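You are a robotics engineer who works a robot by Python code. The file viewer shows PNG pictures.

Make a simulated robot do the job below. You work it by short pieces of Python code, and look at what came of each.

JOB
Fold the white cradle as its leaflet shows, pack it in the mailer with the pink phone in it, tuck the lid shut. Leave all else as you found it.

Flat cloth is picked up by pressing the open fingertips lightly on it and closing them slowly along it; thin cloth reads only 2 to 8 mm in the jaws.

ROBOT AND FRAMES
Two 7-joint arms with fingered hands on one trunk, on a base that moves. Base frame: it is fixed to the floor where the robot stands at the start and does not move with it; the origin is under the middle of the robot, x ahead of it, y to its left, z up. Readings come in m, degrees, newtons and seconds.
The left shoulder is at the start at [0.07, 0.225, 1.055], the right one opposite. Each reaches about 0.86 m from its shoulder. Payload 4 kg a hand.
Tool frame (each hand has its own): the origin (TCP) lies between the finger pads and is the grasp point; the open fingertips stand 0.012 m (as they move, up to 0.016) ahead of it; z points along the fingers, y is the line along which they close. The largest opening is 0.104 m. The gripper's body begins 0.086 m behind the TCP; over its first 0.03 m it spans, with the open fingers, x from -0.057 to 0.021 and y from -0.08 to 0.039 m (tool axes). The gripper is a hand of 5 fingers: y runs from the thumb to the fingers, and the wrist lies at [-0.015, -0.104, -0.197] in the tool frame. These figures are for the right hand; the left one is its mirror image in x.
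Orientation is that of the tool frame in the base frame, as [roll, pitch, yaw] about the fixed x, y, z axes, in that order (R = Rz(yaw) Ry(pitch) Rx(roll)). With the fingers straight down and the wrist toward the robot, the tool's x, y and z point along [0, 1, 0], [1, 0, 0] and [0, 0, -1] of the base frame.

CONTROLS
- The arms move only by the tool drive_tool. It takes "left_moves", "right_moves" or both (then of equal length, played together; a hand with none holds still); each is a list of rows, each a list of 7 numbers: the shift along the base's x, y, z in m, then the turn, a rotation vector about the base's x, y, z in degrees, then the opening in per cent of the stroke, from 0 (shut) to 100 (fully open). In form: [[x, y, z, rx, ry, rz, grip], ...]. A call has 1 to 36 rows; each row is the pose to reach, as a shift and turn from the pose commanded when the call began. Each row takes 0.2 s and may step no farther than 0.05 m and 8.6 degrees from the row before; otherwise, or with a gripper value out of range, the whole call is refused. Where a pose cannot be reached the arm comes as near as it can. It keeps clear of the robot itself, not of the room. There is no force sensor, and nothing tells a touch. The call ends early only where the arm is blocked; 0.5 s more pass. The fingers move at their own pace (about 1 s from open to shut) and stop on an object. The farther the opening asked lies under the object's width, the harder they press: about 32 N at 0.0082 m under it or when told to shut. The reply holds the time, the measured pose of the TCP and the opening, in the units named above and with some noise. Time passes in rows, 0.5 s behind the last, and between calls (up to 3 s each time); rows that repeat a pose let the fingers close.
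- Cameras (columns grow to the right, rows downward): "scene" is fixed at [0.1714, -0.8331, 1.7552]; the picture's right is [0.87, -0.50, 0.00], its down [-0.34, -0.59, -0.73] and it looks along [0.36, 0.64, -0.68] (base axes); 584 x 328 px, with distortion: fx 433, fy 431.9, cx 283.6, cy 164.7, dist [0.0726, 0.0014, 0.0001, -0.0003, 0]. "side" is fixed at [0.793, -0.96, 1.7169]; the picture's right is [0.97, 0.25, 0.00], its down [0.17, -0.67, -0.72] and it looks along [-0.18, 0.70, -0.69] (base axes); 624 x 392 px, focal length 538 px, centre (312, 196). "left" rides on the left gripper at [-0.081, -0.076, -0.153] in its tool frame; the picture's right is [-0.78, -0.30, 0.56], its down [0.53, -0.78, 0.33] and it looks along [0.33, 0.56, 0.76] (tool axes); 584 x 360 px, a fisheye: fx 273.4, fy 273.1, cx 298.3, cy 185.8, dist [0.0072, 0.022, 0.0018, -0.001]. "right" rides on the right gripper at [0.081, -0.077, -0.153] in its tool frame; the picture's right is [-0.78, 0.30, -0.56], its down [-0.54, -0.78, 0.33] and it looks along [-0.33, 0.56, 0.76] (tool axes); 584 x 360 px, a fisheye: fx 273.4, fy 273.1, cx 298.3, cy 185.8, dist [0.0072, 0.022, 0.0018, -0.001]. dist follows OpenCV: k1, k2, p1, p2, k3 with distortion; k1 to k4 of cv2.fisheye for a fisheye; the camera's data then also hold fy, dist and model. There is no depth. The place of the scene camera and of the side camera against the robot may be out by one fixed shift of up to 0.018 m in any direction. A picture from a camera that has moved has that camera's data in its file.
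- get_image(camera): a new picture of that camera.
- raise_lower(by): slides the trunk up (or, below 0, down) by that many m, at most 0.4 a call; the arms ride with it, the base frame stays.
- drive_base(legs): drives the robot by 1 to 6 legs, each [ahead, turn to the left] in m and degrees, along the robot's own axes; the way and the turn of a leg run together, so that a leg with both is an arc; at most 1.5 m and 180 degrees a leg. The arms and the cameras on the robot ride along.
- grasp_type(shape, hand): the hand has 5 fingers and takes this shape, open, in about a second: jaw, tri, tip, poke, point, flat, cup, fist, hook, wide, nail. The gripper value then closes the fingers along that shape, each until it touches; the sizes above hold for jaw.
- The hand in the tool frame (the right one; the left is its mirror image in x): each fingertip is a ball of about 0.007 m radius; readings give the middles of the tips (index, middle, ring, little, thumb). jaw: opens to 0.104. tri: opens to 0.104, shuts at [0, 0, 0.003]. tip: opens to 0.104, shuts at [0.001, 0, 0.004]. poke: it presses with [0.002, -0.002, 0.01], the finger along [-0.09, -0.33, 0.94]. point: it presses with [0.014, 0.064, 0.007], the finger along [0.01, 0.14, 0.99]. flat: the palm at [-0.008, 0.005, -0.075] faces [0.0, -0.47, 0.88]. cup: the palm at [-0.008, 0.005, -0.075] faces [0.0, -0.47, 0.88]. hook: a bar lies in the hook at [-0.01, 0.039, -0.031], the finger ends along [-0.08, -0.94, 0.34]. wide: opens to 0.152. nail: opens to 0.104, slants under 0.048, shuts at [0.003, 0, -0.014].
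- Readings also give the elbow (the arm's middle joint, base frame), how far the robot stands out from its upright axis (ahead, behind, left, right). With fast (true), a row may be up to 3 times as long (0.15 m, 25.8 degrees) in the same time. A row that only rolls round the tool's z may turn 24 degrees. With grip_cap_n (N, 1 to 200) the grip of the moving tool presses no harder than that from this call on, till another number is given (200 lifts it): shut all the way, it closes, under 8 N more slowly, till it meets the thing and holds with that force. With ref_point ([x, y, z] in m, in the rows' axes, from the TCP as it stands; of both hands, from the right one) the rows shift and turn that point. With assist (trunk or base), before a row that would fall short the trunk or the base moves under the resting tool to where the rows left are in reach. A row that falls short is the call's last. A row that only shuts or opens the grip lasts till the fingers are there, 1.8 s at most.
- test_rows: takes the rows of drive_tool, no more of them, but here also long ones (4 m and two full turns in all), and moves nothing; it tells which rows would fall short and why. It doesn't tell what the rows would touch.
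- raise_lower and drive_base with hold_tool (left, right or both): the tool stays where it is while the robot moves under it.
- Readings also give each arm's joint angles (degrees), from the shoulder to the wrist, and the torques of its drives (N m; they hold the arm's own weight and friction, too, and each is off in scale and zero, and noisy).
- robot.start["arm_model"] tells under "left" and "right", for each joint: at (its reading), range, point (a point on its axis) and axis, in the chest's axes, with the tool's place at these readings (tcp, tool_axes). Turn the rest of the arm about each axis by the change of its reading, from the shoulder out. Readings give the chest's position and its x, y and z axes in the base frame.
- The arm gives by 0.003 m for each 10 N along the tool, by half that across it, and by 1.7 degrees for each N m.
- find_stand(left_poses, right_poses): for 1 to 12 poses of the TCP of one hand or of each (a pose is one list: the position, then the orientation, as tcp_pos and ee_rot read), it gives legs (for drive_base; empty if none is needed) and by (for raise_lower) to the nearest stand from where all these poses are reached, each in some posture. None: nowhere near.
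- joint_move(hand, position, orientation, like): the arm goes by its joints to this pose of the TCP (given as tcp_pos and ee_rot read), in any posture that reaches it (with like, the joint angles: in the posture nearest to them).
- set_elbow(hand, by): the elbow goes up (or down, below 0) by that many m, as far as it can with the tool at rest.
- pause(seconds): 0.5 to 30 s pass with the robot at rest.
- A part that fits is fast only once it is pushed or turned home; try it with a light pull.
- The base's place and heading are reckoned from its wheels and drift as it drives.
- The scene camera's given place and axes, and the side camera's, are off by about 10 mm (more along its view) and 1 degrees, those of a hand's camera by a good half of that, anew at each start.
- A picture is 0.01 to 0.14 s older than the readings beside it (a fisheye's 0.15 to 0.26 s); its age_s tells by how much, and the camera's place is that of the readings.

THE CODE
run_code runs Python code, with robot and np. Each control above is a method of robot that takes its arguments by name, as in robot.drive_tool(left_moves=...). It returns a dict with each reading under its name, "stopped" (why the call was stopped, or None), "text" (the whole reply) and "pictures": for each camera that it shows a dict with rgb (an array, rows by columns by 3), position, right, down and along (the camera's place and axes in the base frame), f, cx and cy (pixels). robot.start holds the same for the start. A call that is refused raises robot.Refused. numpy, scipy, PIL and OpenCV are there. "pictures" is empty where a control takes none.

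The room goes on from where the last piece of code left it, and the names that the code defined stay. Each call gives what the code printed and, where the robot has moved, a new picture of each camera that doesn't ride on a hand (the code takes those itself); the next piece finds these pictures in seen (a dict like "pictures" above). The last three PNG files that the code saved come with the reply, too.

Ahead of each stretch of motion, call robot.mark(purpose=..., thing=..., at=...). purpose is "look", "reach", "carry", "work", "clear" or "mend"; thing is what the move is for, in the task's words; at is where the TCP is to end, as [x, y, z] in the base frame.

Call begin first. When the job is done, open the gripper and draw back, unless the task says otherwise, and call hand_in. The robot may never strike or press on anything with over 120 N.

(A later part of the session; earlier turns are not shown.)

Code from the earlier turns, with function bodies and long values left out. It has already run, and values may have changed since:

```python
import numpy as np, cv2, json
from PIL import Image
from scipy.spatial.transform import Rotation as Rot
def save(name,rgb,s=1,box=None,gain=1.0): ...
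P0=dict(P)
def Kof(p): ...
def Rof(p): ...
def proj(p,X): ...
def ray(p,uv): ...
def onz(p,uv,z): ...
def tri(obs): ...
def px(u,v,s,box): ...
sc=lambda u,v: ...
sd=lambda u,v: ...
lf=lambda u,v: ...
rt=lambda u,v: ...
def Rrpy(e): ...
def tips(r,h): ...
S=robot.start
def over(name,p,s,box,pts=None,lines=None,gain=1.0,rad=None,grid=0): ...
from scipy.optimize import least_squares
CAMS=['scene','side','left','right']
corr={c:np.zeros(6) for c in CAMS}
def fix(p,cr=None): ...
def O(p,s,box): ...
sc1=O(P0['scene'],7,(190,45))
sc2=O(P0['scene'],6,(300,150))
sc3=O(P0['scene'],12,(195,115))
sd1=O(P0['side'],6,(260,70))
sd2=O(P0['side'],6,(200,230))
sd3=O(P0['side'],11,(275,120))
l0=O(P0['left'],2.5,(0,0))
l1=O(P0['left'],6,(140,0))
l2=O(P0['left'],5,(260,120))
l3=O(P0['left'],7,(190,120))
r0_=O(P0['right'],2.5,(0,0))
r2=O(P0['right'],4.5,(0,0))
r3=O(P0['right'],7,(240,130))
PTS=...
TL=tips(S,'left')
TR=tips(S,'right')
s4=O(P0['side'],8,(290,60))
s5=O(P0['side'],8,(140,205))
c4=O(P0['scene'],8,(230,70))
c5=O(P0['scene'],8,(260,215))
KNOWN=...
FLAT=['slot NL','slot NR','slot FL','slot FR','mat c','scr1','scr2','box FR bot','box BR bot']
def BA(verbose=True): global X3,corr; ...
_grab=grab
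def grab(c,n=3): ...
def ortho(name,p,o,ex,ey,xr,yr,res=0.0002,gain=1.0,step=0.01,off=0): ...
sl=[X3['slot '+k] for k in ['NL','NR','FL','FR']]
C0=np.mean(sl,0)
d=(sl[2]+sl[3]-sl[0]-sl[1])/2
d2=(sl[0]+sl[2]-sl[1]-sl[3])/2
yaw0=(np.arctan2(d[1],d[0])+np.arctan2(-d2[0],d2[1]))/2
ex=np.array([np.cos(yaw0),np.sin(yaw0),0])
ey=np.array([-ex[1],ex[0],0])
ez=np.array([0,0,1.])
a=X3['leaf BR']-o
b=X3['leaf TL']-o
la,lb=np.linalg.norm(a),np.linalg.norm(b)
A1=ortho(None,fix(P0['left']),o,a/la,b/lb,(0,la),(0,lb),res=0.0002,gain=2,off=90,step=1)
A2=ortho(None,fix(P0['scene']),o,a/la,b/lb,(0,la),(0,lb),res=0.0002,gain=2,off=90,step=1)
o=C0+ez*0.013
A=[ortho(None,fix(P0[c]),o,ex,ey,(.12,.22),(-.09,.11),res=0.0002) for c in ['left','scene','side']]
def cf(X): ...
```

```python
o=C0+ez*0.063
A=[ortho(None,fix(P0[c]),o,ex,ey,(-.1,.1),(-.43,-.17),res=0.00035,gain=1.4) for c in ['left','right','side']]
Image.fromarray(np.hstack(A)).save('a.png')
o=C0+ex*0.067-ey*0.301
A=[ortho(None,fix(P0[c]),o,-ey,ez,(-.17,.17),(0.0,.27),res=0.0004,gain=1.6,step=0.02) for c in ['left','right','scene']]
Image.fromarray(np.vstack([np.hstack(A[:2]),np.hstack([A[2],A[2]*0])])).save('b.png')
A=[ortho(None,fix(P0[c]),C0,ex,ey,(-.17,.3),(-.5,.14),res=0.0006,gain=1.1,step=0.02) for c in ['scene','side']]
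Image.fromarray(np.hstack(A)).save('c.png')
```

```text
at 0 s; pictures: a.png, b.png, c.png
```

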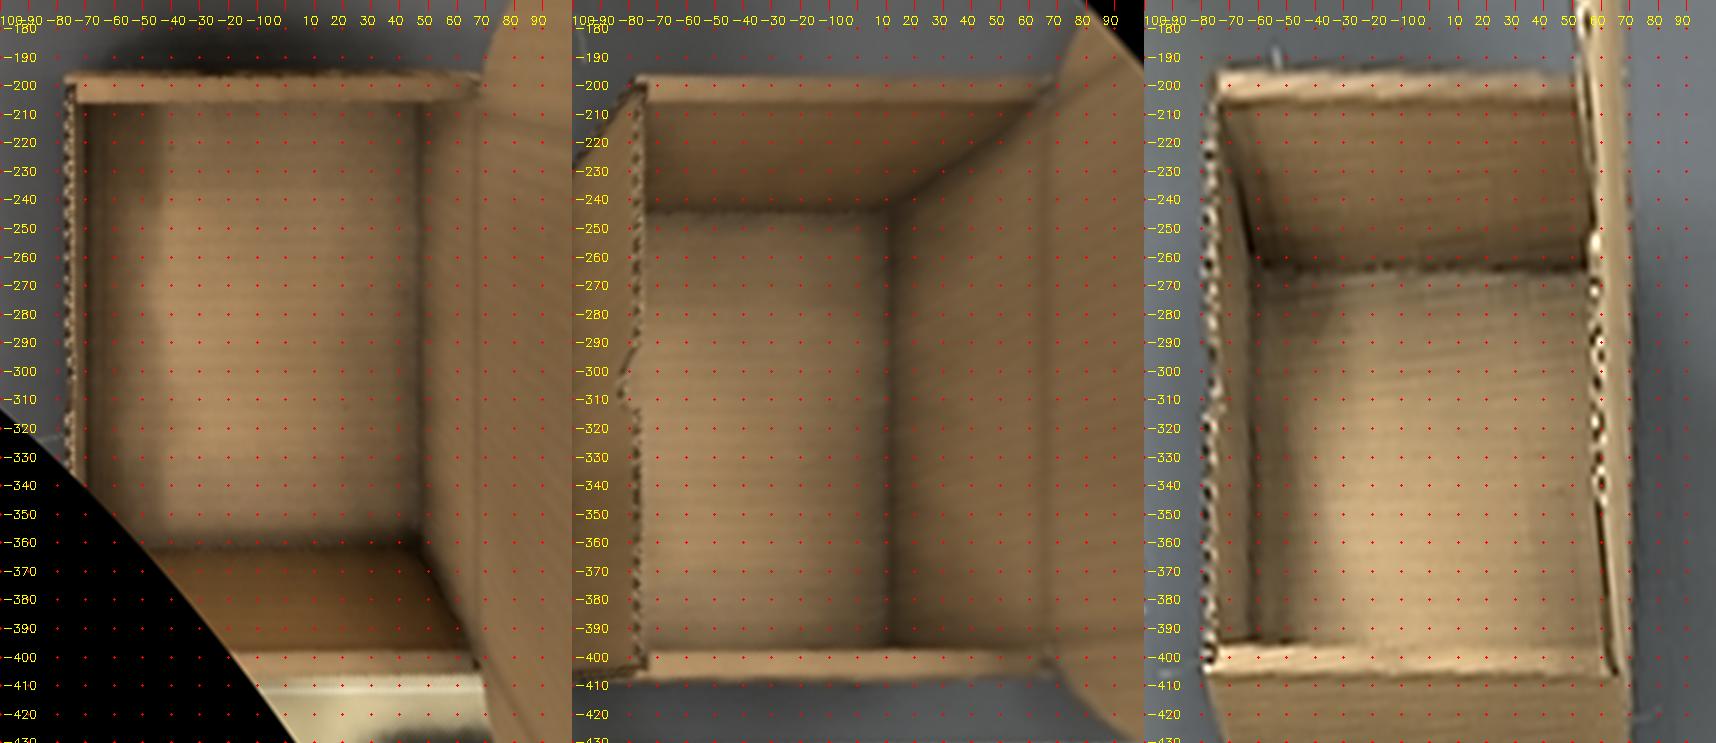

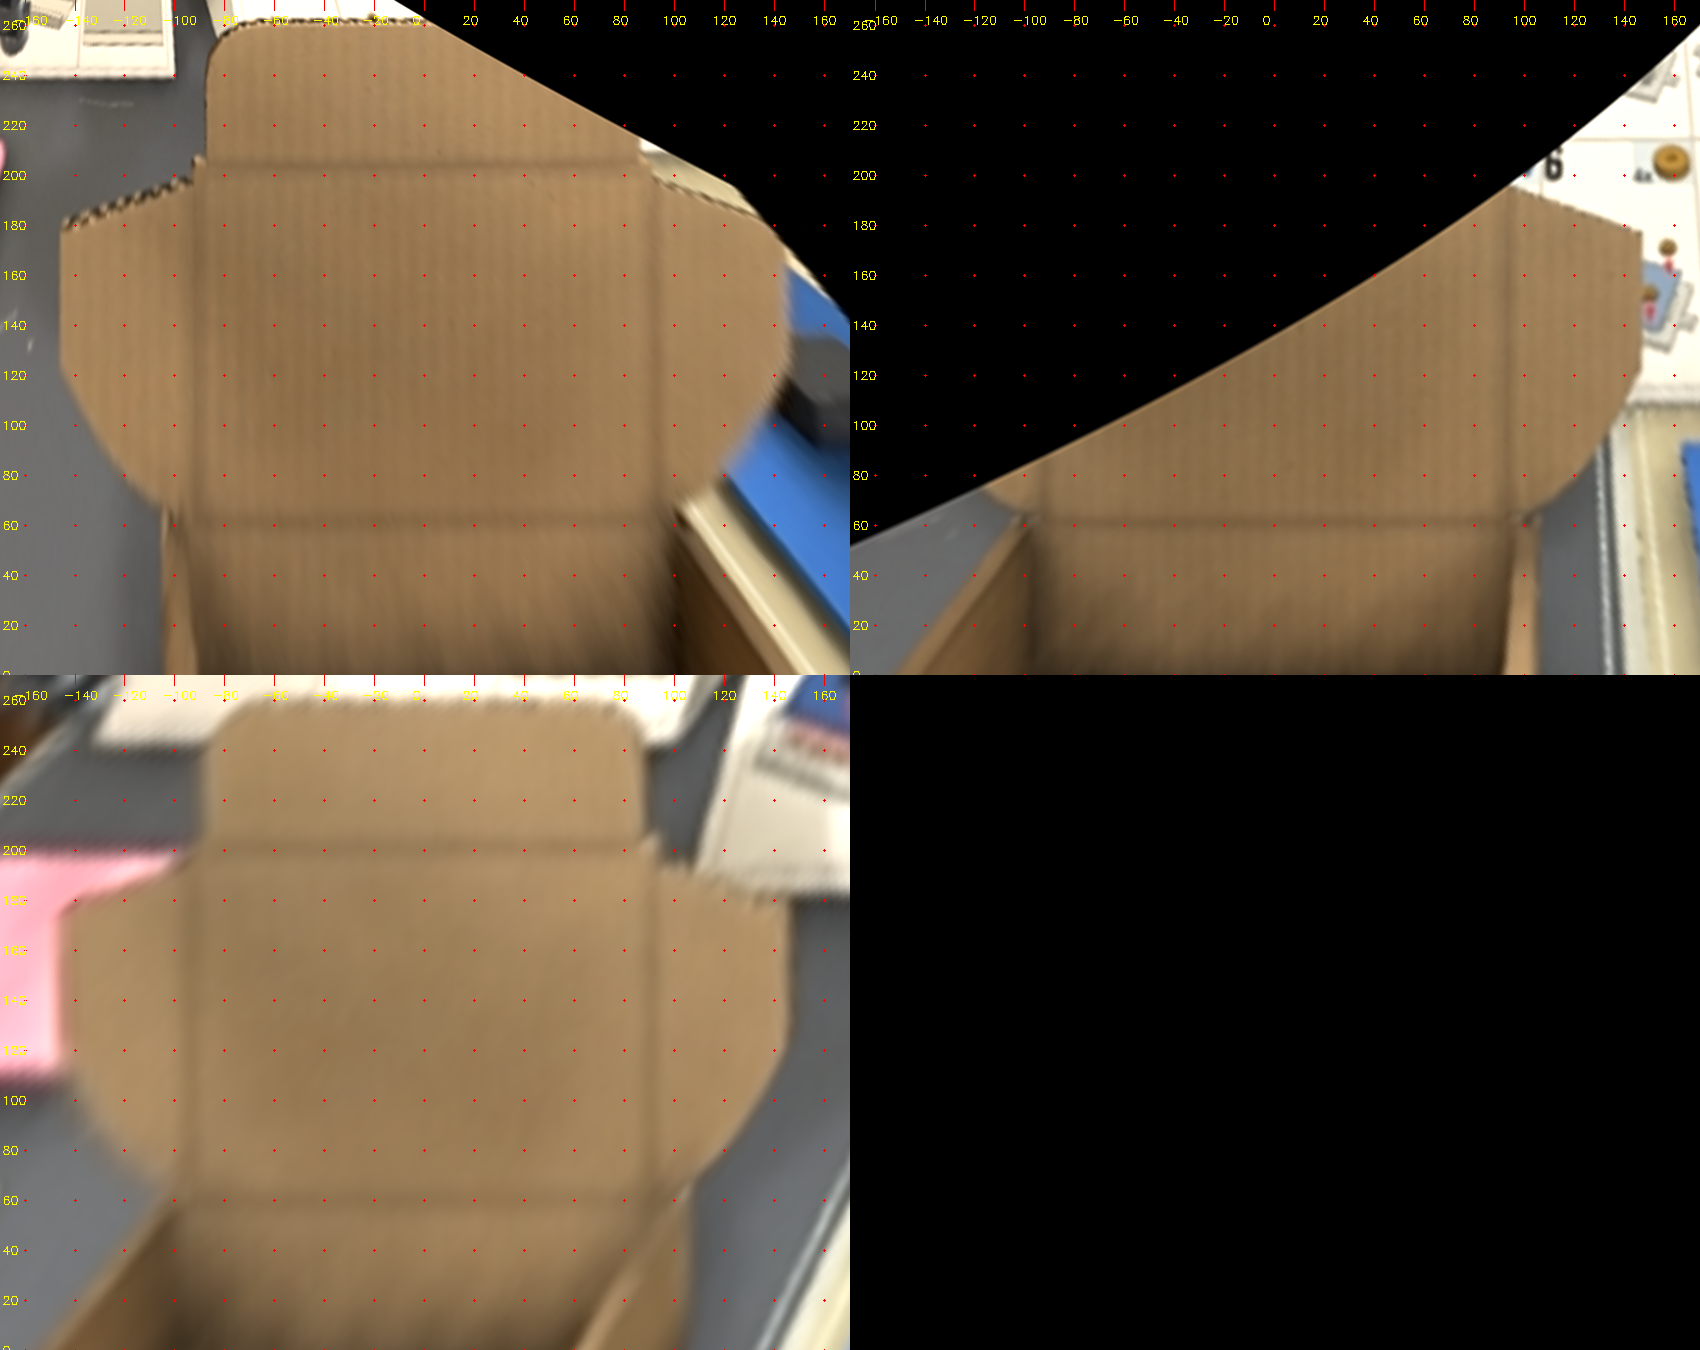

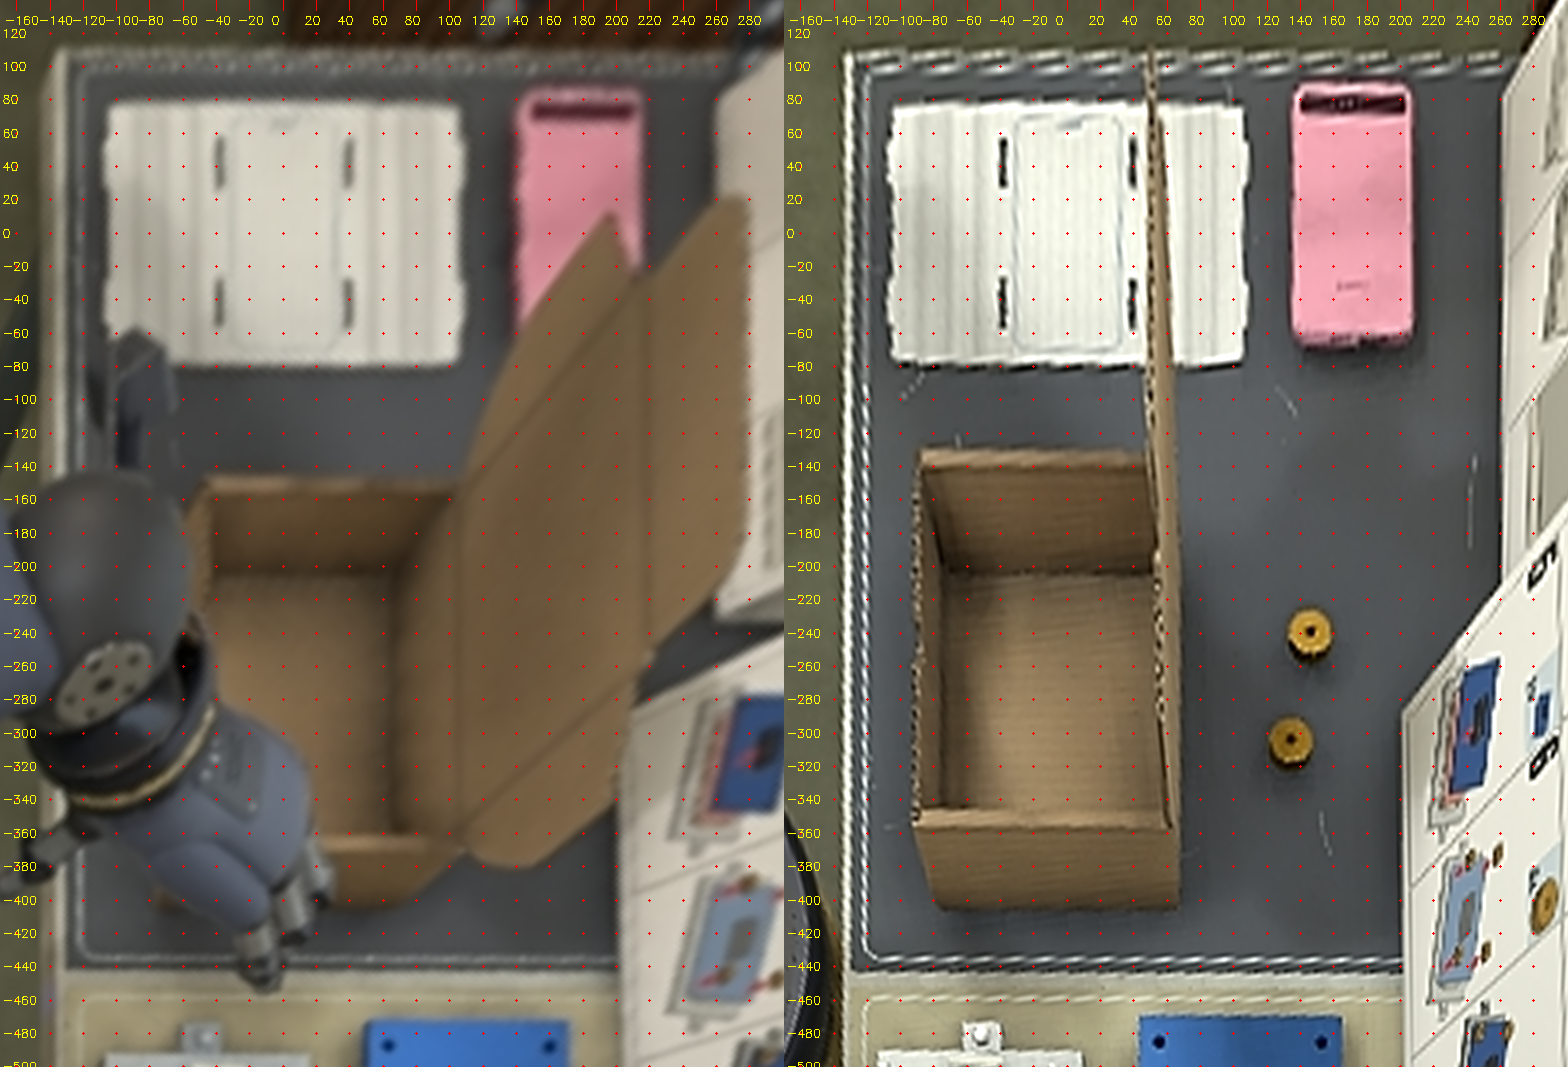

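```python
AM=S['arm_model']
TF=np.array([ex,ey,ez]).T   # table frame -> base
def W(u,v,w): return C0+TF@np.array([u,v,w])/1000.
def rodr(a,t):
    K=np.array([[0,-a[2],a[1]],[a[2],0,-a[0]],[-a[1],a[0],0]]); return np.eye(3)+np.sin(t)*K+(1-np.cos(t))*K@K
for h in AM:
    m=AM[h]; m['A']=np.array(m['axis'])/np.linalg.norm(m['axis'],axis=1)[:,None]; m['P']=np.array(m['point']); m['lo'],m['hi']=np.array(m['range']).T
def fk(h,q):
    m=AM[h]; R=np.eye(3); t=np.zeros(3); Ps=[];As=[]
    for i in range(7):
        a=m['A'][i]; p=m['P'][i]
        Ps.append(R@p+t); As.append(R@a)
        Ri=rodr(a,np.radians(q[i]-m['at'][i])); t=R@(p-Ri@p)+t; R=R@Ri
    return R@np.array(m['tcp'])+t, R@np.array(m['tool_axes']).T, np.array(Ps),np.array(As)
def ik(h,p,R,q0,it=60,mid=0.0):
    m=AM[h]; q=np.array(q0,float); c=(m['lo']+m['hi'])/2; hw=(m['hi']-m['lo'])/2
    for k in range(it):
        pp,RR,Ps,As=fk(h,q)
        e=np.concatenate([p-pp,0.2*Rot.from_matrix(R@RR.T).as_rotvec()])
        if np.linalg.norm(e)<2e-4 and (k>8 or mid==0): break
        J=np.vstack([np.cross(As,pp-Ps).T,0.2*As.T])
        free=np.ones(7)
        for rep in range(3):
            Jf=J*free; Ji=Jf.T@np.linalg.inv(Jf@Jf.T+1e-4*np.eye(6)); dq=Ji@e
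            if mid and k<it-10: dq+=(np.eye(7)-Ji@Jf)@(-mid*((q-c)/hw)**7*free)
            qn=q+np.degrees(dq); bad=((qn<m['lo'])|(qn>m['hi']))&(free>0)&((q<=m['lo']+1e-6)|(q>=m['hi']-1e-6))
            if not bad.any(): break
            free[bad]=0
        dq=np.degrees(dq); dq*=min(1,15/max(1e-9,np.abs(dq).max()))
        q=np.clip(q+dq,m['lo'],m['hi'])
    return q,np.linalg.norm(e)
rng=np.random.default_rng(0)
def ikall(h,p,R,n=12):
    m=AM[h]; out=[]
    for i in range(n):
        q,e=ik(h,p,R,m['lo']+(m['hi']-m['lo'])*rng.uniform(.15,.85,7),mid=0.2)
        if e<1e-3: out.append(q)
    return out
L1,L2,L3=18.5,15.5,17.0; U1=54.
def chain(t1,t2,t3,s=9.0):
    a=np.radians([t1,t1+t2,t1+t2+t3]); d=np.stack([np.cos(a),np.sin(a)],1)
    p1=np.array([U1,0]); p2=p1+L1*d[0]; p3=p2+L2*d[1]
    return p1,p2,p3,p3+s*d[2],p3+(L3+3)*d[2]
def rollpose(cu,cv,psi,side,thumb_in,ang):
    # cradle centre (cu,cv), yaw psi in table frame; end pinch at its +v end
    Rz=rodr(ez,np.radians(psi)); a=Rz@ex; b=Rz@ey
    g=chain(*ang)[3]; Sg=np.radians(sum(ang))
    pos=W(cu,cv,0)+(side*g[0]*a+g[1]*ez+72*b)/1000
    nin=-side*np.sin(Sg)*a+np.cos(Sg)*ez
    y=-nin if thumb_in else nin; z=-b
    return pos,np.array([np.cross(y,z),y,z]).T
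import time
t0=time.time()
for cu,cv,psi in [(-60,55,0),(-70,45,30),(-75,40,45),(-80,0,90)]:
  for zc in [1.055,0.9]:
    for side,ti in [(1,True),(-1,False),(1,False),(-1,True)]:
        ch=np.array([0,0,zc]); best=(-1,None,None)
        p,R=rollpose(cu,cv,psi,side,ti,(0,0,0))
        for q in ikall('left',p-ch,R,6):
            q0=q.copy(); last=0
            for Sg in range(15,286,15):
                p,R=rollpose(cu,cv,psi,side,ti,(Sg/3,)*3)
                qn,e=ik('left',p-ch,R,q,it=30,mid=0.2)
                if e>1e-3: break
                q=qn; last=Sg
            if last>best[0]: best=(last,np.round(q0),np.round(q))
        print(cu,cv,psi,zc,side,ti,best)
print(time.time()-t0)
```

```text
-60 55 0 1.055 1 True (90, array([  94.,   53., -125.,   73.,  -14.,   56., -104.]), array([   9.,   30.,    3.,   91.,  -70.,   50., -165.]))
-60 55 0 1.055 -1 False (270, array([   3.,    7.,   25.,   82.,  133., -106.,  -80.]), array([  48.,   52.,  -64.,   69.,  155., -106.,  163.]))
-60 55 0 1.055 1 False (-1, None, None)
-60 55 0 1.055 -1 True (285, array([  6.,  80., -29., 118., -56.,  50., -77.]), array([ 36.,  81., -78., 113.,  45.,  25., 117.]))
-60 55 0 0.9 1 True (150, array([ -47.,  145.,    8.,   80., -155.,  -65.,   64.]), array([ -66.,  134.,   17.,   90.,  -99.,  -92., -119.]))
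-60 55 0 0.9 -1 False (285, array([ -66.,  123.,   14.,  107., -125., -100., -158.]), array([ -61.,  139.,   15.,   82., -147., -112.,  147.]))
-60 55 0 0.9 1 False (30, array([  68.,   48.,  -89.,   57., -144.,  -91., -116.]), array([  77.,   39., -100.,   40., -145., -111., -137.]))
-60 55 0 0.9 -1 True (285, array([ 71.,  91., -70., 124., -44.,  60., -63.]), array([ 32.,  95., -51., 128.,  28.,  14., 152.]))
-70 45 30 1.055 1 True (285, array([ 71.,  79., -97., 111., 121., -22., 127.]), array([ 10.,  49., -11.,  93., -50.,  81.,  -6.]))
-70 45 30 1.055 -1 False (105, array([-24.,  11.,   5., 107., -33.,  68.,  62.]), array([-39.,  23.,  -4., 144.,   7., -21., 111.]))
-70 45 30 1.055 1 False (285, array([  6.,  33., -10.,  74.,  -9.,  71.,  57.]), array([ -21.,   38.,   -9.,  117., -127.,  -14., -124.]))
-70 45 30 1.055 -1 True (-1, None, None)
-70 45 30 0.9 1 True (285, array([-21., 110.,  10., 117., 144., -27., 126.]), array([-38., 121.,  10., 104.,  24.,  67., -46.]))
-70 45 30 0.9 -1 False (30, array([-22.,  12.,  11., 134., 137., -48., -92.]), array([-29.,   7.,   9., 143., 122., -30., -59.]))
-70 45 30 0.9 1 False (225, array([  8.,  54., -16.,  99.,  15.,  50.,  52.]), array([  23.,   92.,  -28.,  143., -141.,   32.,    4.]))
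-70 45 30 0.9 -1 True (-1, None, None)
-75 40 45 1.055 1 True (285, array([   4.,   -3.,   31.,  127.,   45., -101.,  131.]), array([ -9.,  44.,   4., 111., -60.,  65.,   2.]))
-75 40 45 1.055 -1 False (105, array([-11.,  46., -47., 113.,  34.,  58., -15.]), array([-23.,  34., -41., 144., 120.,  55., -12.]))
-75 40 45 1.055 1 False (285, array([  5., -11.,  44.,  91., -64.,  85.,  83.]), array([ -30.,   10.,   -1.,  124., -134.,   -6., -140.]))
-75 40 45 1.055 -1 True (-1, None, None)
-75 40 45 0.9 1 True (30, array([ 28.,  93., -28., 134., -93.,  35.,   6.]), array([  27.,   91.,  -28.,  143., -134.,   45.,   18.]))
-75 40 45 0.9 -1 False (15, array([  59.,   66., -115.,  141., -103.,  -73.,  132.]), array([  49.,   63., -106.,  144.,  -97.,  -76.,  136.]))
-75 40 45 0.9 1 False (180, array([-12.,  51.,  -2., 116.,  24.,  37.,  31.]), array([-10.,  90.,  20., 142., -99.,  45.,  20.]))
-75 40 45 0.9 -1 True (-1, None, None)
-80 0 90 1.055 1 True (-1, None, None)
-80 0 90 1.055 -1 False (285, array([ -7.,   3., -54.,  95.,  45.,  68., -70.]), array([-26.,  13., -30., 129., 134.,   3., 145.]))
-80 0 90 1.055 1 False (90, array([-35., -16.,   1., 113., -14.,  50.,   2.]), array([-31.,  43., -18., 143., -41., -14., -25.]))
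-80 0 90 1.055 -1 True (285, array([   3.,   -7.,  -60.,  121.,  -48.,  -97., -134.]), array([-10., -13., -53., 105.,  83.,  92.,  -7.]))
-80 0 90 0.9 1 True (-1, None, None)
-80 0 90 0.9 -1 False (105, array([ 41.,  13., -93., 120., -90., -99.,  69.]), array([  16.,  -23.,  -63.,  114.,  -96., -111.,  140.]))
-80 0 90 0.9 1 False (0, array([-34.,  -3., -12., 142.,  17.,  21., -33.]), array([-34.,  -3., -12., 142.,  17.,  21., -33.]))
-80 0 90 0.9 -1 True (-1, None, None)
11.447632551193237
at 0 s; pictures: none, as the robot has not moved
```

```python
CMD={h:[np.array(S[h+'_tcp_pos']),Rrpy([180,0,90])] for h in ['left','right']}
GR={'left':100.,'right':100.}
def mkrows(h,poses):
    p0,R0=CMD[h]
    return [[*map(float,p-p0),*map(float,np.degrees(Rot.from_matrix(R@R0.T).as_rotvec())),float(g)] for p,R,g in poses]
def test(h,poses):
    try:
        r=robot.test_rows(**{h+'_moves':mkrows(h,poses)}); return r
    except robot.Refused as e: return {'text':'REFUSED '+str(e)}
for side,ti in [(1,True),(-1,False),(1,False),(-1,True)]:
    ps=[]
    p,R=rollpose(-60,57,0,side,ti,(0,0,0)); ps.append((p+ey*.05+ez*.12,R,30)); ps.append((p+ey*.05,R,30))
    for Sg in range(0,271,15):
        p,R=rollpose(-60,57,0,side,ti,(Sg/3,)*3); ps.append((p,R,0))
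    r=test('left',ps); print(side,ti,r['text']); print()
print(r.keys())
```

```text
1 True left hand would fall short: row 17, 18, 19, 20, 21 (row 17: joint 5, 6 at its end (1 is at the shoulder); short by 0.001 m and 3.0 degrees; the last pose is in reach with the trunk moved by -0.1 m; with assist the robot looks for a place from which the rows are in reach)
left fingertips at the last pose, as now bent (base frame): [[0.469, 0.214, 0.805], [0.468, 0.213, 0.822], [0.466, 0.217, 0.839], [0.467, 0.236, 0.854], [0.585, 0.228, 0.811]]

-1 False every row is in reach
left fingertips at the last pose, as now bent (base frame): [[0.392, 0.206, 0.805], [0.391, 0.205, 0.822], [0.39, 0.209, 0.839], [0.391, 0.228, 0.854], [0.508, 0.22, 0.811]]

1 False left hand would fall short: row 2, 3, 4, 5, 6, 7, 8, 9, 10 (row 2: joint 6 at its end (1 is at the shoulder); short by 0.047 m and 0.0 degrees; another posture of the arm reaches the last pose; with assist the robot looks for a place from which the rows are in reach)
left fingertips at the last pose, as now bent (base frame): [[0.584, 0.227, 0.817], [0.585, 0.226, 0.8], [0.586, 0.23, 0.783], [0.581, 0.249, 0.768], [0.468, 0.215, 0.811]]

-1 True left hand would fall short: row 9 (row 9: joint 4 at its end (1 is at the shoulder); short by 0.002 m and 176.0 degrees; another posture of the arm reaches the last pose; with assist the robot looks for a place from which the rows are in reach)
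left fingertips at the last pose, as now bent (base frame): [[0.508, 0.218, 0.817], [0.509, 0.218, 0.8], [0.509, 0.222, 0.783], [0.504, 0.24, 0.768], [0.391, 0.207, 0.811]]

dict_keys(['stopped', 'text', 'left hand would fall short', 'left fingertips at the last pose, as now bent (base frame)', 'pictures'])
at 0 s; pictures: scene, side
```

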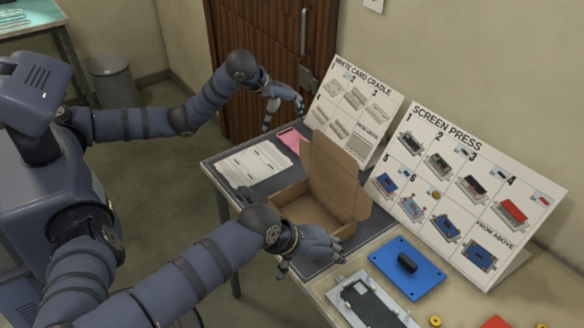

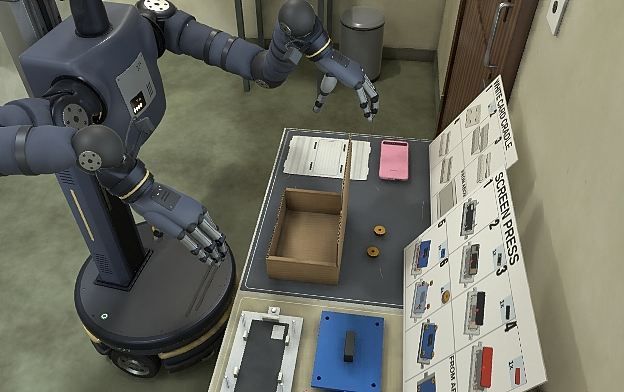

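```python
def margin(h,q): m=AM[h]; return np.min(np.minimum(q-m['lo'],m['hi']-q))
def track(h,poses,q,ch,yaw=0,mid=0.2):
    Rb=rodr(ez,np.radians(yaw)); out=[]
    for p,R in poses:
        q,e=ik(h,Rb.T@(p-ch),Rb.T@R,q,it=40,mid=mid); out.append((q.copy(),e))
    return out
def slerp(Ra,Rb,t): return Rot.from_rotvec(Rot.from_matrix(Rb@Ra.T).as_rotvec()*t).as_matrix()@Ra
def lerp(a,b,n): return [(a[0]+(b[0]-a[0])*t,slerp(a[1],b[1],t)) for t in np.linspace(0,1,n+1)[1:]]
for bx,by,yaw,zc in [(0,0,0,1.055),(0,0,0,.95),(0,0,0,.85),(.08,0,0,1.055),(.08,0,0,.95),(.08,0,0,.85),(0,0,-15,.95),(0,0,15,.95),(.12,0.05,0,.95),(.1,0.1,-15,.95)]:
    ch=np.array([bx,by,zc])
    for side,ti in [(1,True),(-1,False)]:
        ps=[rollpose(-70,57,0,side,ti,(Sg/3,)*3) for Sg in range(0,271,15)]
        pre=lerp((CMD['left'][0]+np.array([bx,by,zc-1.055]),CMD['left'][1]),ps[0],10)
        o=track('left',pre+ps,np.array(AM['left']['at']),ch,yaw)[9:]
        print((bx,by,yaw,zc),side,'maxerr %.4f'%max(e for q,e in o),'margin',[int(margin('left',q)) for q,e in o[1::3]],np.round(o[0][0]),np.round(o[-1][0]))
```

```text
(0, 0, 0, 1.055) 1 maxerr 0.0376 margin [42, 50, 48, 34, 8, 0, 0] [ 49.  54. -52.  76. 119. -72. 101.] [  37.   35.  -20.   61.  129. -115. -172.]
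(0, 0, 0, 1.055) -1 maxerr 0.1700 margin [23, 41, 24, 17, 0, 0, 0] [ 31.  61. -76.  84.  22.  92.  38.] [-66. 113.  38. 100. 164. -77. 152.]
(0, 0, 0, 0.95) 1 maxerr 0.0073 margin [39, 43, 39, 39, 18, 0, 0] [ 63.  59. -57.  82. 124. -75. 110.] [  52.   41.  -36.   61.  146. -115. -172.]
(0, 0, 0, 0.95) -1 maxerr 0.0054 margin [22, 24, 11, 12, 27, 20, 0] [  1.  10.  23. 102. 139. -91. -68.] [  59.   61.  -67.   82.  164. -101.  172.]
(0, 0, 0, 0.85) 1 maxerr 0.0001 margin [33, 42, 35, 43, 26, 4, 0] [ 78.  60. -62.  82. 128. -81. 118.] [  61.   42.  -34.   63.  152. -115. -160.]
(0, 0, 0, 0.85) -1 maxerr 0.0532 margin [29, 14, 6, 12, 29, 12, 0] [  8.  11.  27. 113. 137. -81. -52.] [  68.   63.  -64.   86.  164. -102.  172.]
(0.08, 0, 0, 1.055) 1 maxerr 0.0178 margin [39, 34, 36, 32, 11, 0, 0] [ 42.  69. -56.  96. 126. -61. 101.] [  24.   39.  -14.   77.  133. -115. -172.]
(0.08, 0, 0, 1.055) -1 maxerr 0.1830 margin [25, 32, 15, 9, 0, 0, 0] [  3.  65. -51.  96.  12.  89.  37.] [-66. 105.  33. 107. 164. -78. 147.]
(0.08, 0, 0, 0.95) 1 maxerr 0.0002 margin [34, 27, 25, 35, 20, 3, 0] [ 59.  74. -61. 101. 130. -66. 111.] [  31.   41.  -12.   82.  142. -115. -160.]
(0.08, 0, 0, 0.95) -1 maxerr 0.2813 margin [30, 15, 2, 1, 0, 0, 0] [ -1.  79. -42. 114.  22.  82.  37.] [-66. 147. -38. 144.  63.  80. 172.]
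(0.08, 0, 0, 0.85) 1 maxerr 0.1327 margin [31, 26, 0, 0, 0, 0, 0] [ 77.  74. -65. 101. 134. -74. 121.] [ 153.   91. -147.  114.  164.  -78. -172.]
(0.08, 0, 0, 0.85) -1 maxerr 0.0773 margin [17, 3, 0, 1, 15, 0, 0] [ -3.   7.  35. 126. 142. -83. -48.] [-66.  97.  66. 112. 164. -89. 172.]
(0, 0, -15, 0.95) 1 maxerr 0.0935 margin [23, 13, 0, 0, 0, 0, 0] [ 66.  88. -73.  93. 141. -65. 101.] [ 170.  130. -147.   99.  142. -101. -160.]
(0, 0, -15, 0.95) -1 maxerr 0.2803 margin [0, 0, 8, 7, 0, 0, 0] [ 149.  147. -147.  110.  -15.   80.   90.] [-66. 147. -61. 135.  47. 104. 172.]
(0, 0, 15, 0.95) 1 maxerr 0.0266 margin [31, 57, 52, 31, 17, 0, 0] [ 69.  32. -58.  65. 115. -83. 108.] [  63.   21.  -46.   48.  141. -115. -172.]
(0, 0, 15, 0.95) -1 maxerr 0.0045 margin [23, 33, 20, 22, 29, 18, 0] [ 13.   9.   3.  91. 136. -90. -71.] [  71.   36.  -79.   66.  164. -107.  172.]
(0.12, 0.05, 0, 0.95) 1 maxerr 0.0001 margin [29, 15, 13, 24, 26, 9, 4] [ 60.  76. -64. 115. 127. -57. 119.] [  22.   33.   -3.   97.  137. -111. -151.]
(0.12, 0.05, 0, 0.95) -1 maxerr 0.2618 margin [20, 6, 0, 0, 0, 0, 0] [-19.  73. -28. 123.  15.  73.  36.] [-66. 147. -35. 144.  60.  75. 172.]
(0.1, 0.1, -15, 0.95) 1 maxerr 0.0001 margin [20, 6, 5, 17, 30, 29, 33] [ 71.  95. -81. 124. 132. -45. 118.] [ 52.  83. -71. 107.  -7.  82. -17.]
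(0.1, 0.1, -15, 0.95) -1 maxerr 0.4198 margin [0, 0, 0, 0, 0, 0, 0] [ -66.  103.   -6.  131. -142.  -87.  172.] [ -66.  -23. -147.  144. -127. -115.  172.]
at 0 s; pictures: none, as the robot has not moved
```

```python
def rollpose(cu,cv,psi,side,thumb_in,ang,tilt=0,piv=0,dep=7):
    Rz=rodr(ez,np.radians(psi)); a=Rz@ex; b=Rz@ey
    g=chain(*ang)[3]; Sg=np.radians(sum(ang))
    pos=W(cu,cv,0)+(side*g[0]*a+g[1]*ez+(77-dep)*b)/1000
    nin=-side*np.sin(Sg)*a+np.cos(Sg)*ez
    y=-nin if thumb_in else nin; z=-b
    R=np.array([np.cross(y,z),y,z]).T
    R=R@rodr(np.array([0,1.,0]),np.radians(piv))@rodr(np.array([1.,0,0]),np.radians(tilt))
    return pos,R
print(rollpose(-70,57,0,1,True,(0,0,0),15)[1].T@(-ey))
for zc in [1.055,.97,.88]:
  for tilt in [15]:
    ch=np.array([0,0,zc])
    for side,ti in [(1,True),(-1,True),(-1,False),(1,False)]:
        ps=[rollpose(-70,57,0,side,ti,(Sg/3,)*3,tilt) for Sg in range(0,271,15)]
        res=[]
        for rev in [0,1]:
            pp=ps[::-1] if rev else ps
            for q in ikall('left',pp[0][0]-ch,pp[0][1],8):
                o=track('left',pp,q,ch)
                if rev:o=o[::-1]
                if max(e for q,e in o)<1e-3: res.append((min(margin('left',q) for q,e in o),o))
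        res.sort(key=lambda a:-a[0])
        print(zc,tilt,side,ti,len(res))
        for mg,o in res[:2]: print('    ',int(mg),np.round(o[0][0]),np.round(o[9][0]),np.round(o[-1][0]))
```

```text
[-0.      0.2588  0.9659]
1.055 15 1 True 0
1.055 15 -1 True 3
     29 [  26.   82.  -60.  112.  -26.   46. -109.] [ 44.  67. -73.  88.   2.  85.  14.] [  67.   74. -112.  100.   35.   48.  117.]
     29 [  75.   83. -114.  112.  -15.   44. -118.] [ 57.  67. -91.  88.   8.  86.   9.] [ 52.  75. -93. 100.  27.  46. 122.]
1.055 15 -1 False 1
     4 [ -2.  16.  20.  92. 129. -99. -80.] [-10.  39.  12. 112. 108. -68.  65.] [ 29.  58. -43.  84. 153. -90. 168.]
1.055 15 1 False 4
     3 [ 52.  37. -69.  36.   6.  97.  65.] [ 40.  48. -35.  71. -49.  93. -43.] [  11.   21.   14.   85.  -75.   77. -169.]
     2 [ 52.  37. -69.  36.   6.  97.  65.] [ 40.  48. -35.  71. -49.  93. -43.] [  11.   21.   14.   85.  -75.   77. -169.]
0.97 15 1 True 2
     5 [ 37.  43. -18.  77. 113. -86. 107.] [ 22.  24.  11.  84. 120. -77. -25.] [  34.   34.   -6.   73.  129. -110. -162.]
     4 [ 46.  54. -41.  77. 130. -76. 101.] [ 23.  20.  15.  84. 116. -80. -23.] [  34.   32.   -4.   73.  127. -111. -161.]
0.97 15 -1 True 3
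     24 [ 64.  90. -88. 120. -24.  48. -98.] [ 61.  74. -83.  98.   9.  81.  20.] [ 59.  83. -90. 111.  22.  39. 135.]
     24 [ 25.  91. -49. 120. -23.  48. -99.] [ 39.  72. -56.  98.   2.  80.  27.] [ 47.  83. -76. 111.  19.  39. 137.]
0.97 15 -1 False 2
     0 [ -3.  28.  15. 105. 140. -84. -75.] [ -7.  47.  15. 120. 112. -66.  78.] [ 42.  68. -54.  93. 164. -85. 172.]
     0 [  3.  12.  26. 105. 127. -96. -63.] [ -6.  45.  16. 120. 111. -69.  79.] [ 42.  68. -54.  93. 164. -85. 172.]
0.97 15 1 False 6
     12 [ 41.  38. -28.  56. -22.  87.  86.] [ 53.  57. -48.  78. -37.  88. -37.] [  12.   35.    5.   96.  -65.   64. -159.]
     12 [ 50.  45. -55.  56.  -1.  85.  75.] [ 58.  59. -56.  78. -33.  86. -40.] [  12.   37.    3.   96.  -62.   62. -160.]
0.88 15 1 True 0
0.88 15 -1 True 3
     17 [ 63.  95. -70. 124. -24.  54. -83.] [ 69.  78. -78. 103.  11.  77.  31.] [  91.   89. -107.  118.   14.   35.  154.]
     15 [ -6.  63.  18. 124. -51.  73. -56.] [ 33.  72. -34. 103.   0.  76.  43.] [ 40.  89. -55. 118.  12.  34. 156.]
0.88 15 -1 False 3
     9 [ -43.  109.    7.  114. -139.  -78. -142.] [ -12.  129.  -18.  123. -135.  -49.   -5.] [ -42.  136.    1.   98. -145.  -94.  133.]
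     3 [  82.   85. -106.  114. -154.  -68. -126.] [ -13.  131.  -19.  123. -133.  -50.   -6.] [ -42.  136.    1.   98. -145.  -94.  133.]
0.88 15 1 False 7
     18 [ 65.  54. -71.  67.  12.  77.  76.] [ 62.  58. -46.  80. -35.  90. -26.] [  18.   49.   -3.  102.  -56.   54. -150.]
     18 [ 60.  53. -62.  67.   6.  77.  80.] [ 67.  60. -55.  80. -30.  88. -30.] [  19.   52.   -5.  102.  -52.   52. -152.]
at 0 s; pictures: none, as the robot has not moved
```

```python
robot.mark(purpose='reach',thing='white cradle',at=[float(x) for x in CMD['left'][0]])
r=robot.grasp_type(shape='tip',hand='left'); print(r['text']); LAST=r
pl=grab('left'); ps=grab('side'); pc=grab('scene')
T=tips(r,'left')
over('a.png',fix(pl),5,(130,100,400,350),T,rad=.007,gain=1.5)
a1=over(None,fix(ps),8,(290,50,390,135),T,rad=.007,gain=1.3)
a3=over(None,fix(pc),8,(230,60,330,145),T,rad=.007,gain=1.3)
Image.fromarray(np.hstack([a1,a3])).save('b.png')
```

```text
clock: 0.9
left_tcp_pos: [0.6152, -0.009, 1.0235]
left_ee_rot: [-180.0, 0.0, 90.0]
left_finger_gap: 0.1032
left_shape: tip
left_fingertips: [[-0.0002, 0.0579, 0.0033], [0.0095, -0.0029, -0.0428], [0.0246, -0.0071, -0.0507], [0.0361, -0.0088, -0.055], [-0.0002, -0.059, 0.0017]]
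left_joint angles: [75.8, -6.8, -32.5, 78.7, 16.5, -114.6, 36.9]
left_joint torques: [16.81, -0.34, 3.35, 3.25, -0.2, 0.69, 0.02]
left_elbow: [0.3909, 0.1762, 0.9894]
right_tcp_pos: [0.4374, -0.4259, 1.0103]
right_ee_rot: [180.0, 0.1, 90.1]
right_finger_gap: 0.1037
right_shape: jaw
right_fingertips: [[0.006, 0.058, 0.0031], [-0.0118, 0.0589, 0.0046], [-0.0277, 0.0593, 0.0007], [-0.043, 0.0573, -0.0189], [-0.0007, -0.0598, 0.0015]]
right_joint angles: [21.4, 119.4, -12.2, 116.0, 106.9, -52.9, 21.2]
right_joint torques: [5.78, 12.61, 6.73, -2.31, -0.23, 0.73, -0.06]
right_elbow: [0.0276, -0.5177, 1.209]
trunk travel left (down, up): [-0.55, 0.39]
robot x, y, heading: [-0.0001, 0.0012, -0.1]
stands out: [0.683, 0.27, 0.308, 0.59]
chest position: [0.0001, -0.0005, 1.0555]
chest axes: [[1.0, 0.0, -0.0001], [0.0, 1.0, 0.0002], [0.0001, -0.0002, 1.0]]
at 1 s; pictures: scene, side, a.png, b.png
```

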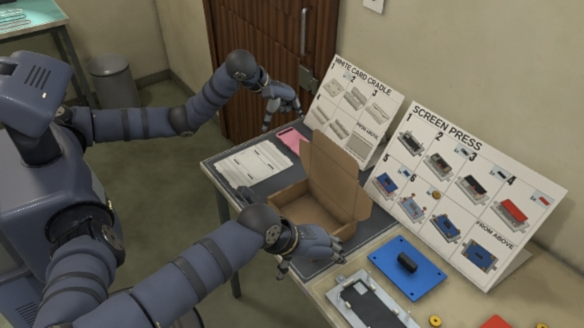

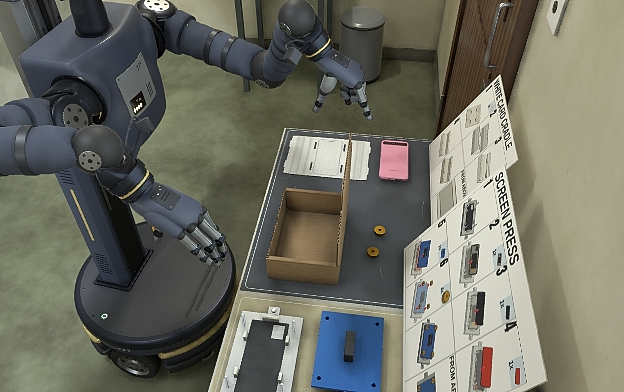

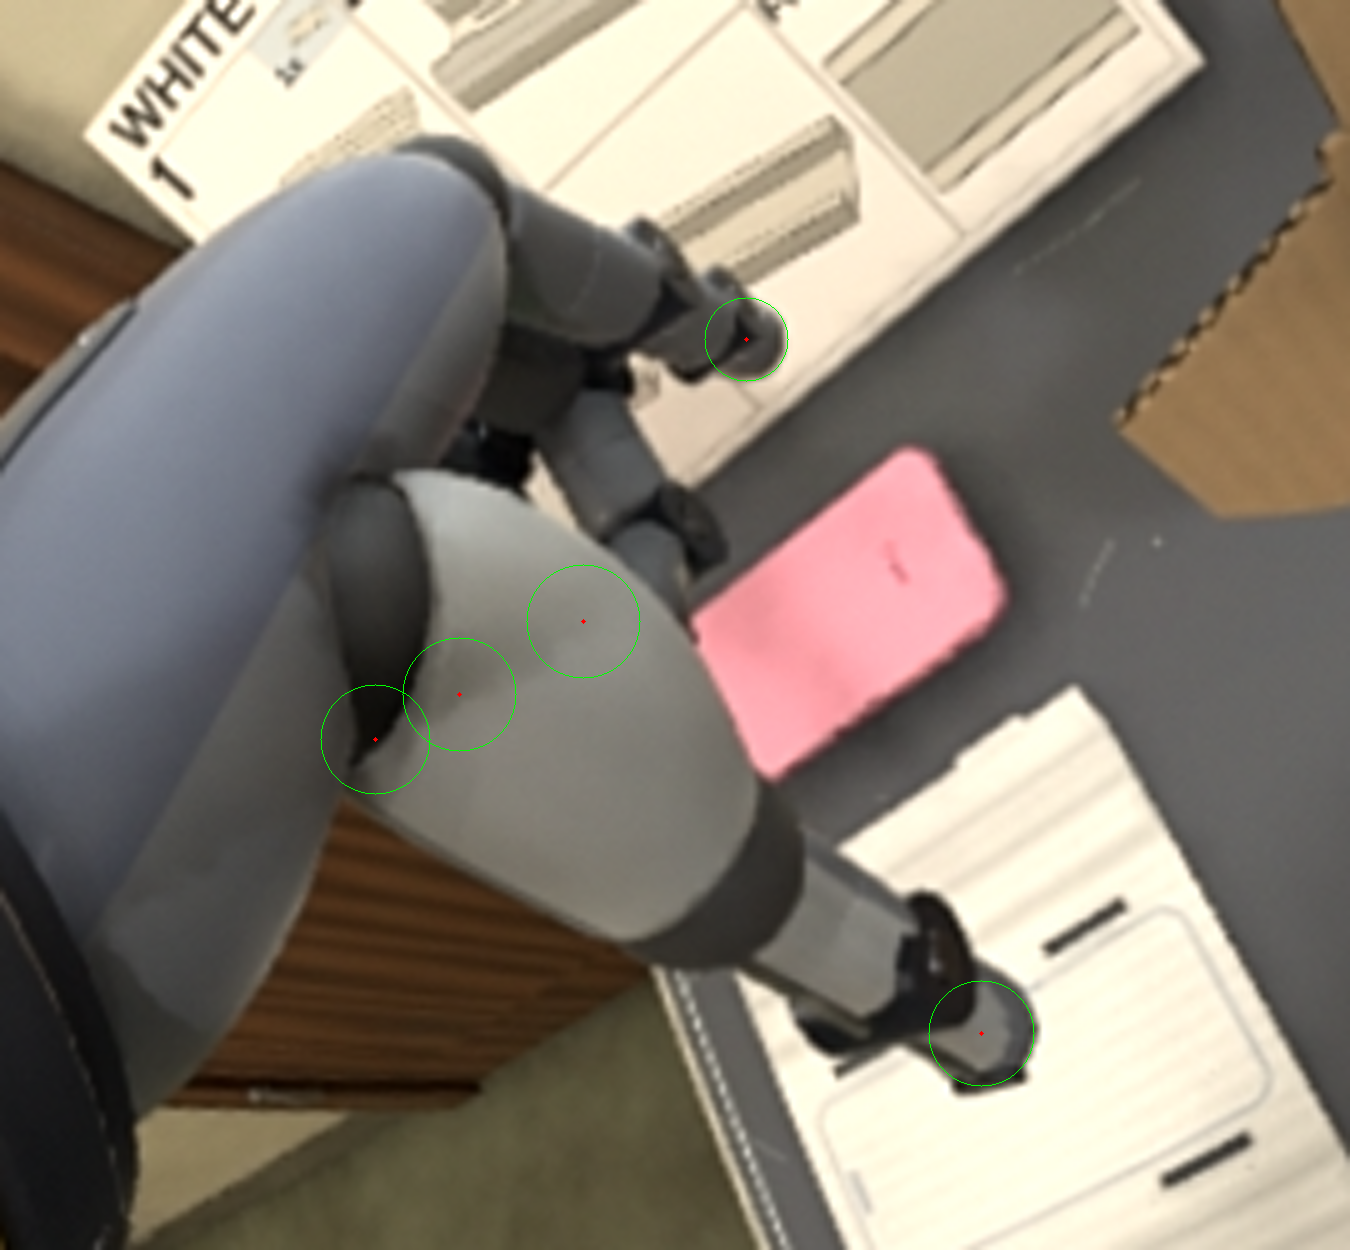

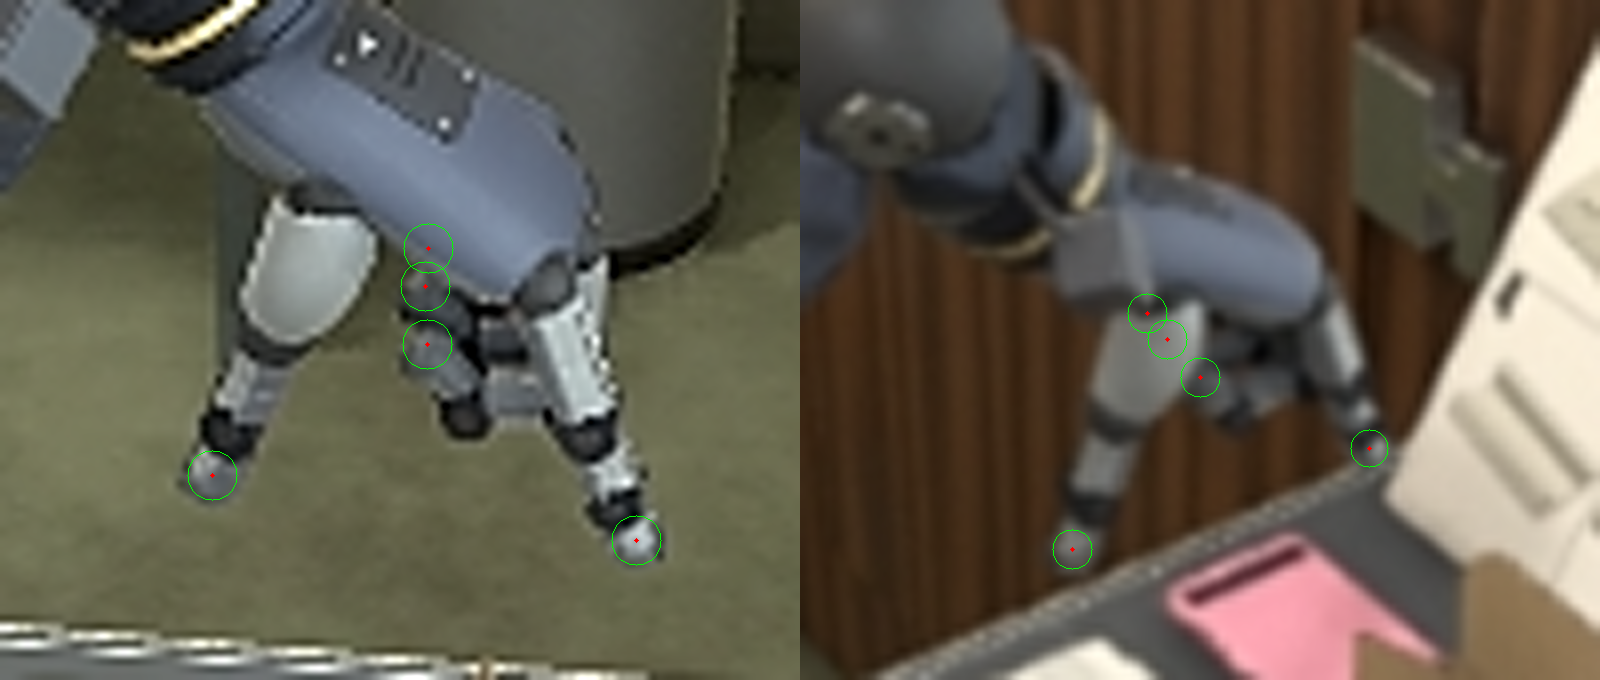

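```python
def Rdown(yaw_t,pitch=0,roll=0):
    # tool y along table-frame heading yaw_t, fingers down; pitch>0 leans the fingers forward (toward tool y)
    y=rodr(ez,np.radians(yaw_t))@ex; z=-ez; R=np.array([np.cross(y,z),y,z]).T
    return R@rodr(np.array([1.,0,0]),np.radians(-pitch))@rodr(np.array([0,1.,0]),np.radians(roll))
qR=np.array(LAST['right_joint angles']); qL=np.array(LAST['left_joint angles'])
def tiltfar(Sg): return np.interp(Sg,[0,150,255,290],[15,15,-15,-15])
for zc in [1.0,.95,.9]:
    ch=np.array([0,0,zc])
    ps=[rollpose(-65,57,0,-1,True,(Sg/3,)*3,15) for Sg in range(0,286,15)]
    o=track('left',[ps[0]]*3+ps,np.array([45,88,-70,118,-24,48,-99.]),ch)[3:]
    print(zc,'near',max(e for q,e in o),[int(margin('left',q)) for q,e in o[::2]],np.round(o[0][0]),np.round(o[-1][0]))
    ps=[rollpose(-65,57,0,1,False,(Sg/3,)*3,tiltfar(Sg)) for Sg in range(0,286,15)]
    o=track('left',[ps[0]]*3+ps,np.array([50,45,-55,56,0,85,75.]),ch)[3:]
    print(zc,'far',max(e for q,e in o),[int(margin('left',q)) for q,e in o[::2]],np.round(o[0][0]),np.round(o[-1][0]))
    print('   elbows',[cf(fk('left',q)[2][3]+ch) for q,e in o[::6]])
    for yw in [0,15]:
        ps=lerp(CMD['right'],(W(0,-30,11),Rdown(yw)),8)+[(W(-65,27,11),Rdown(yw))]
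        o=track('right',ps,qR,ch); print('   right',yw,o[-1][1],np.round(o[-2][0]),np.round(o[-1][0]),fk('right',o[-1][0])[2][3]+ch)
```

```text
1.0 near 9.880315802353251e-05 [27, 31, 37, 34, 31, 34, 41, 46, 41, 37] [  42.   87.  -70.  117.  -24.   47. -102.] [ 60.  81. -93. 109.  17.  37. 151.]
1.0 far 9.549977024814896e-05 [25, 15, 11, 14, 23, 35, 49, 37, 25, 28] [ 50.  42. -56.  48.  -2.  89.  73.] [   8.   64.  -37.  108. -123.  -28. -101.]
   elbows [array([-249.1,  365. ,   42. ]), array([-242.4,  388. ,   86.6]), array([-317.2,  461. ,  121. ]), array([-425.9,  470.6,   47.6])]
   right 0 0.13731899026484665 [-66. 147.  64. 114.  60. -44.  91.] [-66. 147.  68. 120.  65. -44.  91.] [ 0.3349 -0.3889  1.11  ]
   right 15 0.12403230118018811 [-66. 147.  63. 113.  61. -37.  77.] [-66. 147.  67. 119.  64. -37.  79.] [ 0.335  -0.3891  1.1095]
0.95 near 0.00017994087494711177 [23, 28, 34, 34, 33, 37, 44, 41, 36, 31] [ 47.  91. -67. 120. -24.  50. -95.] [ 64.  85. -89. 113.  11.  35. 162.]
0.95 far 9.548008609687858e-05 [31, 20, 14, 15, 22, 33, 45, 35, 22, 23] [ 52.  46. -55.  57.  -0.  83.  77.] [   0.   62.  -20.  115. -130.  -16.  -94.]
   elbows [array([-255.2,  385.3,    9.5]), array([-243.9,  395.4,   48.2]), array([-315.1,  462.6,   81.6]), array([-432. ,  470. ,   -5.3])]
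   right 0 0.12610896540436473 [-66. 147.  71. 113.  65. -49.  86.] [-66. 147.  74. 121.  65. -51.  93.] [ 0.3345 -0.3884  1.0619]
   right 15 0.11220833985380123 [-66. 147.  70. 111.  68. -42.  71.] [-66. 147.  73. 121.  64. -44.  81.] [ 0.3346 -0.3884  1.0615]
0.9 near 0.00024949962201759686 [21, 26, 32, 34, 35, 40, 40, 36, 32, 20] [ 52.  93. -63. 123. -24.  53. -86.] [ 105.   88. -124.  117.    8.   33.  172.]
0.9 far 0.00019899070098004828 [36, 24, 17, 16, 21, 31, 41, 35, 21, 19] [ 55.  50. -54.  63.   0.  79.  81.] [  -1.   61.  -11.  120. -132.   -7.  -87.]
   elbows [array([-257.6,  399.1,  -22.1]), array([-241.3,  398.7,   12.1]), array([-308.9,  461.6,   43.6]), array([-423. ,  480.3,  -31. ])]
   right 0 0.1207590452868374 [-66. 147.  78. 111.  70. -55.  81.] [-66. 147.  81. 120.  69. -56.  90.] [ 0.3338 -0.3879  1.0141]
   right 15 0.1063834855646122 [-66. 147.  77. 109.  73. -48.  66.] [-66. 147.  80. 119.  70. -49.  76.] [ 0.3339 -0.388   1.0138]
at 1 s; pictures: none, as the robot has not moved
```

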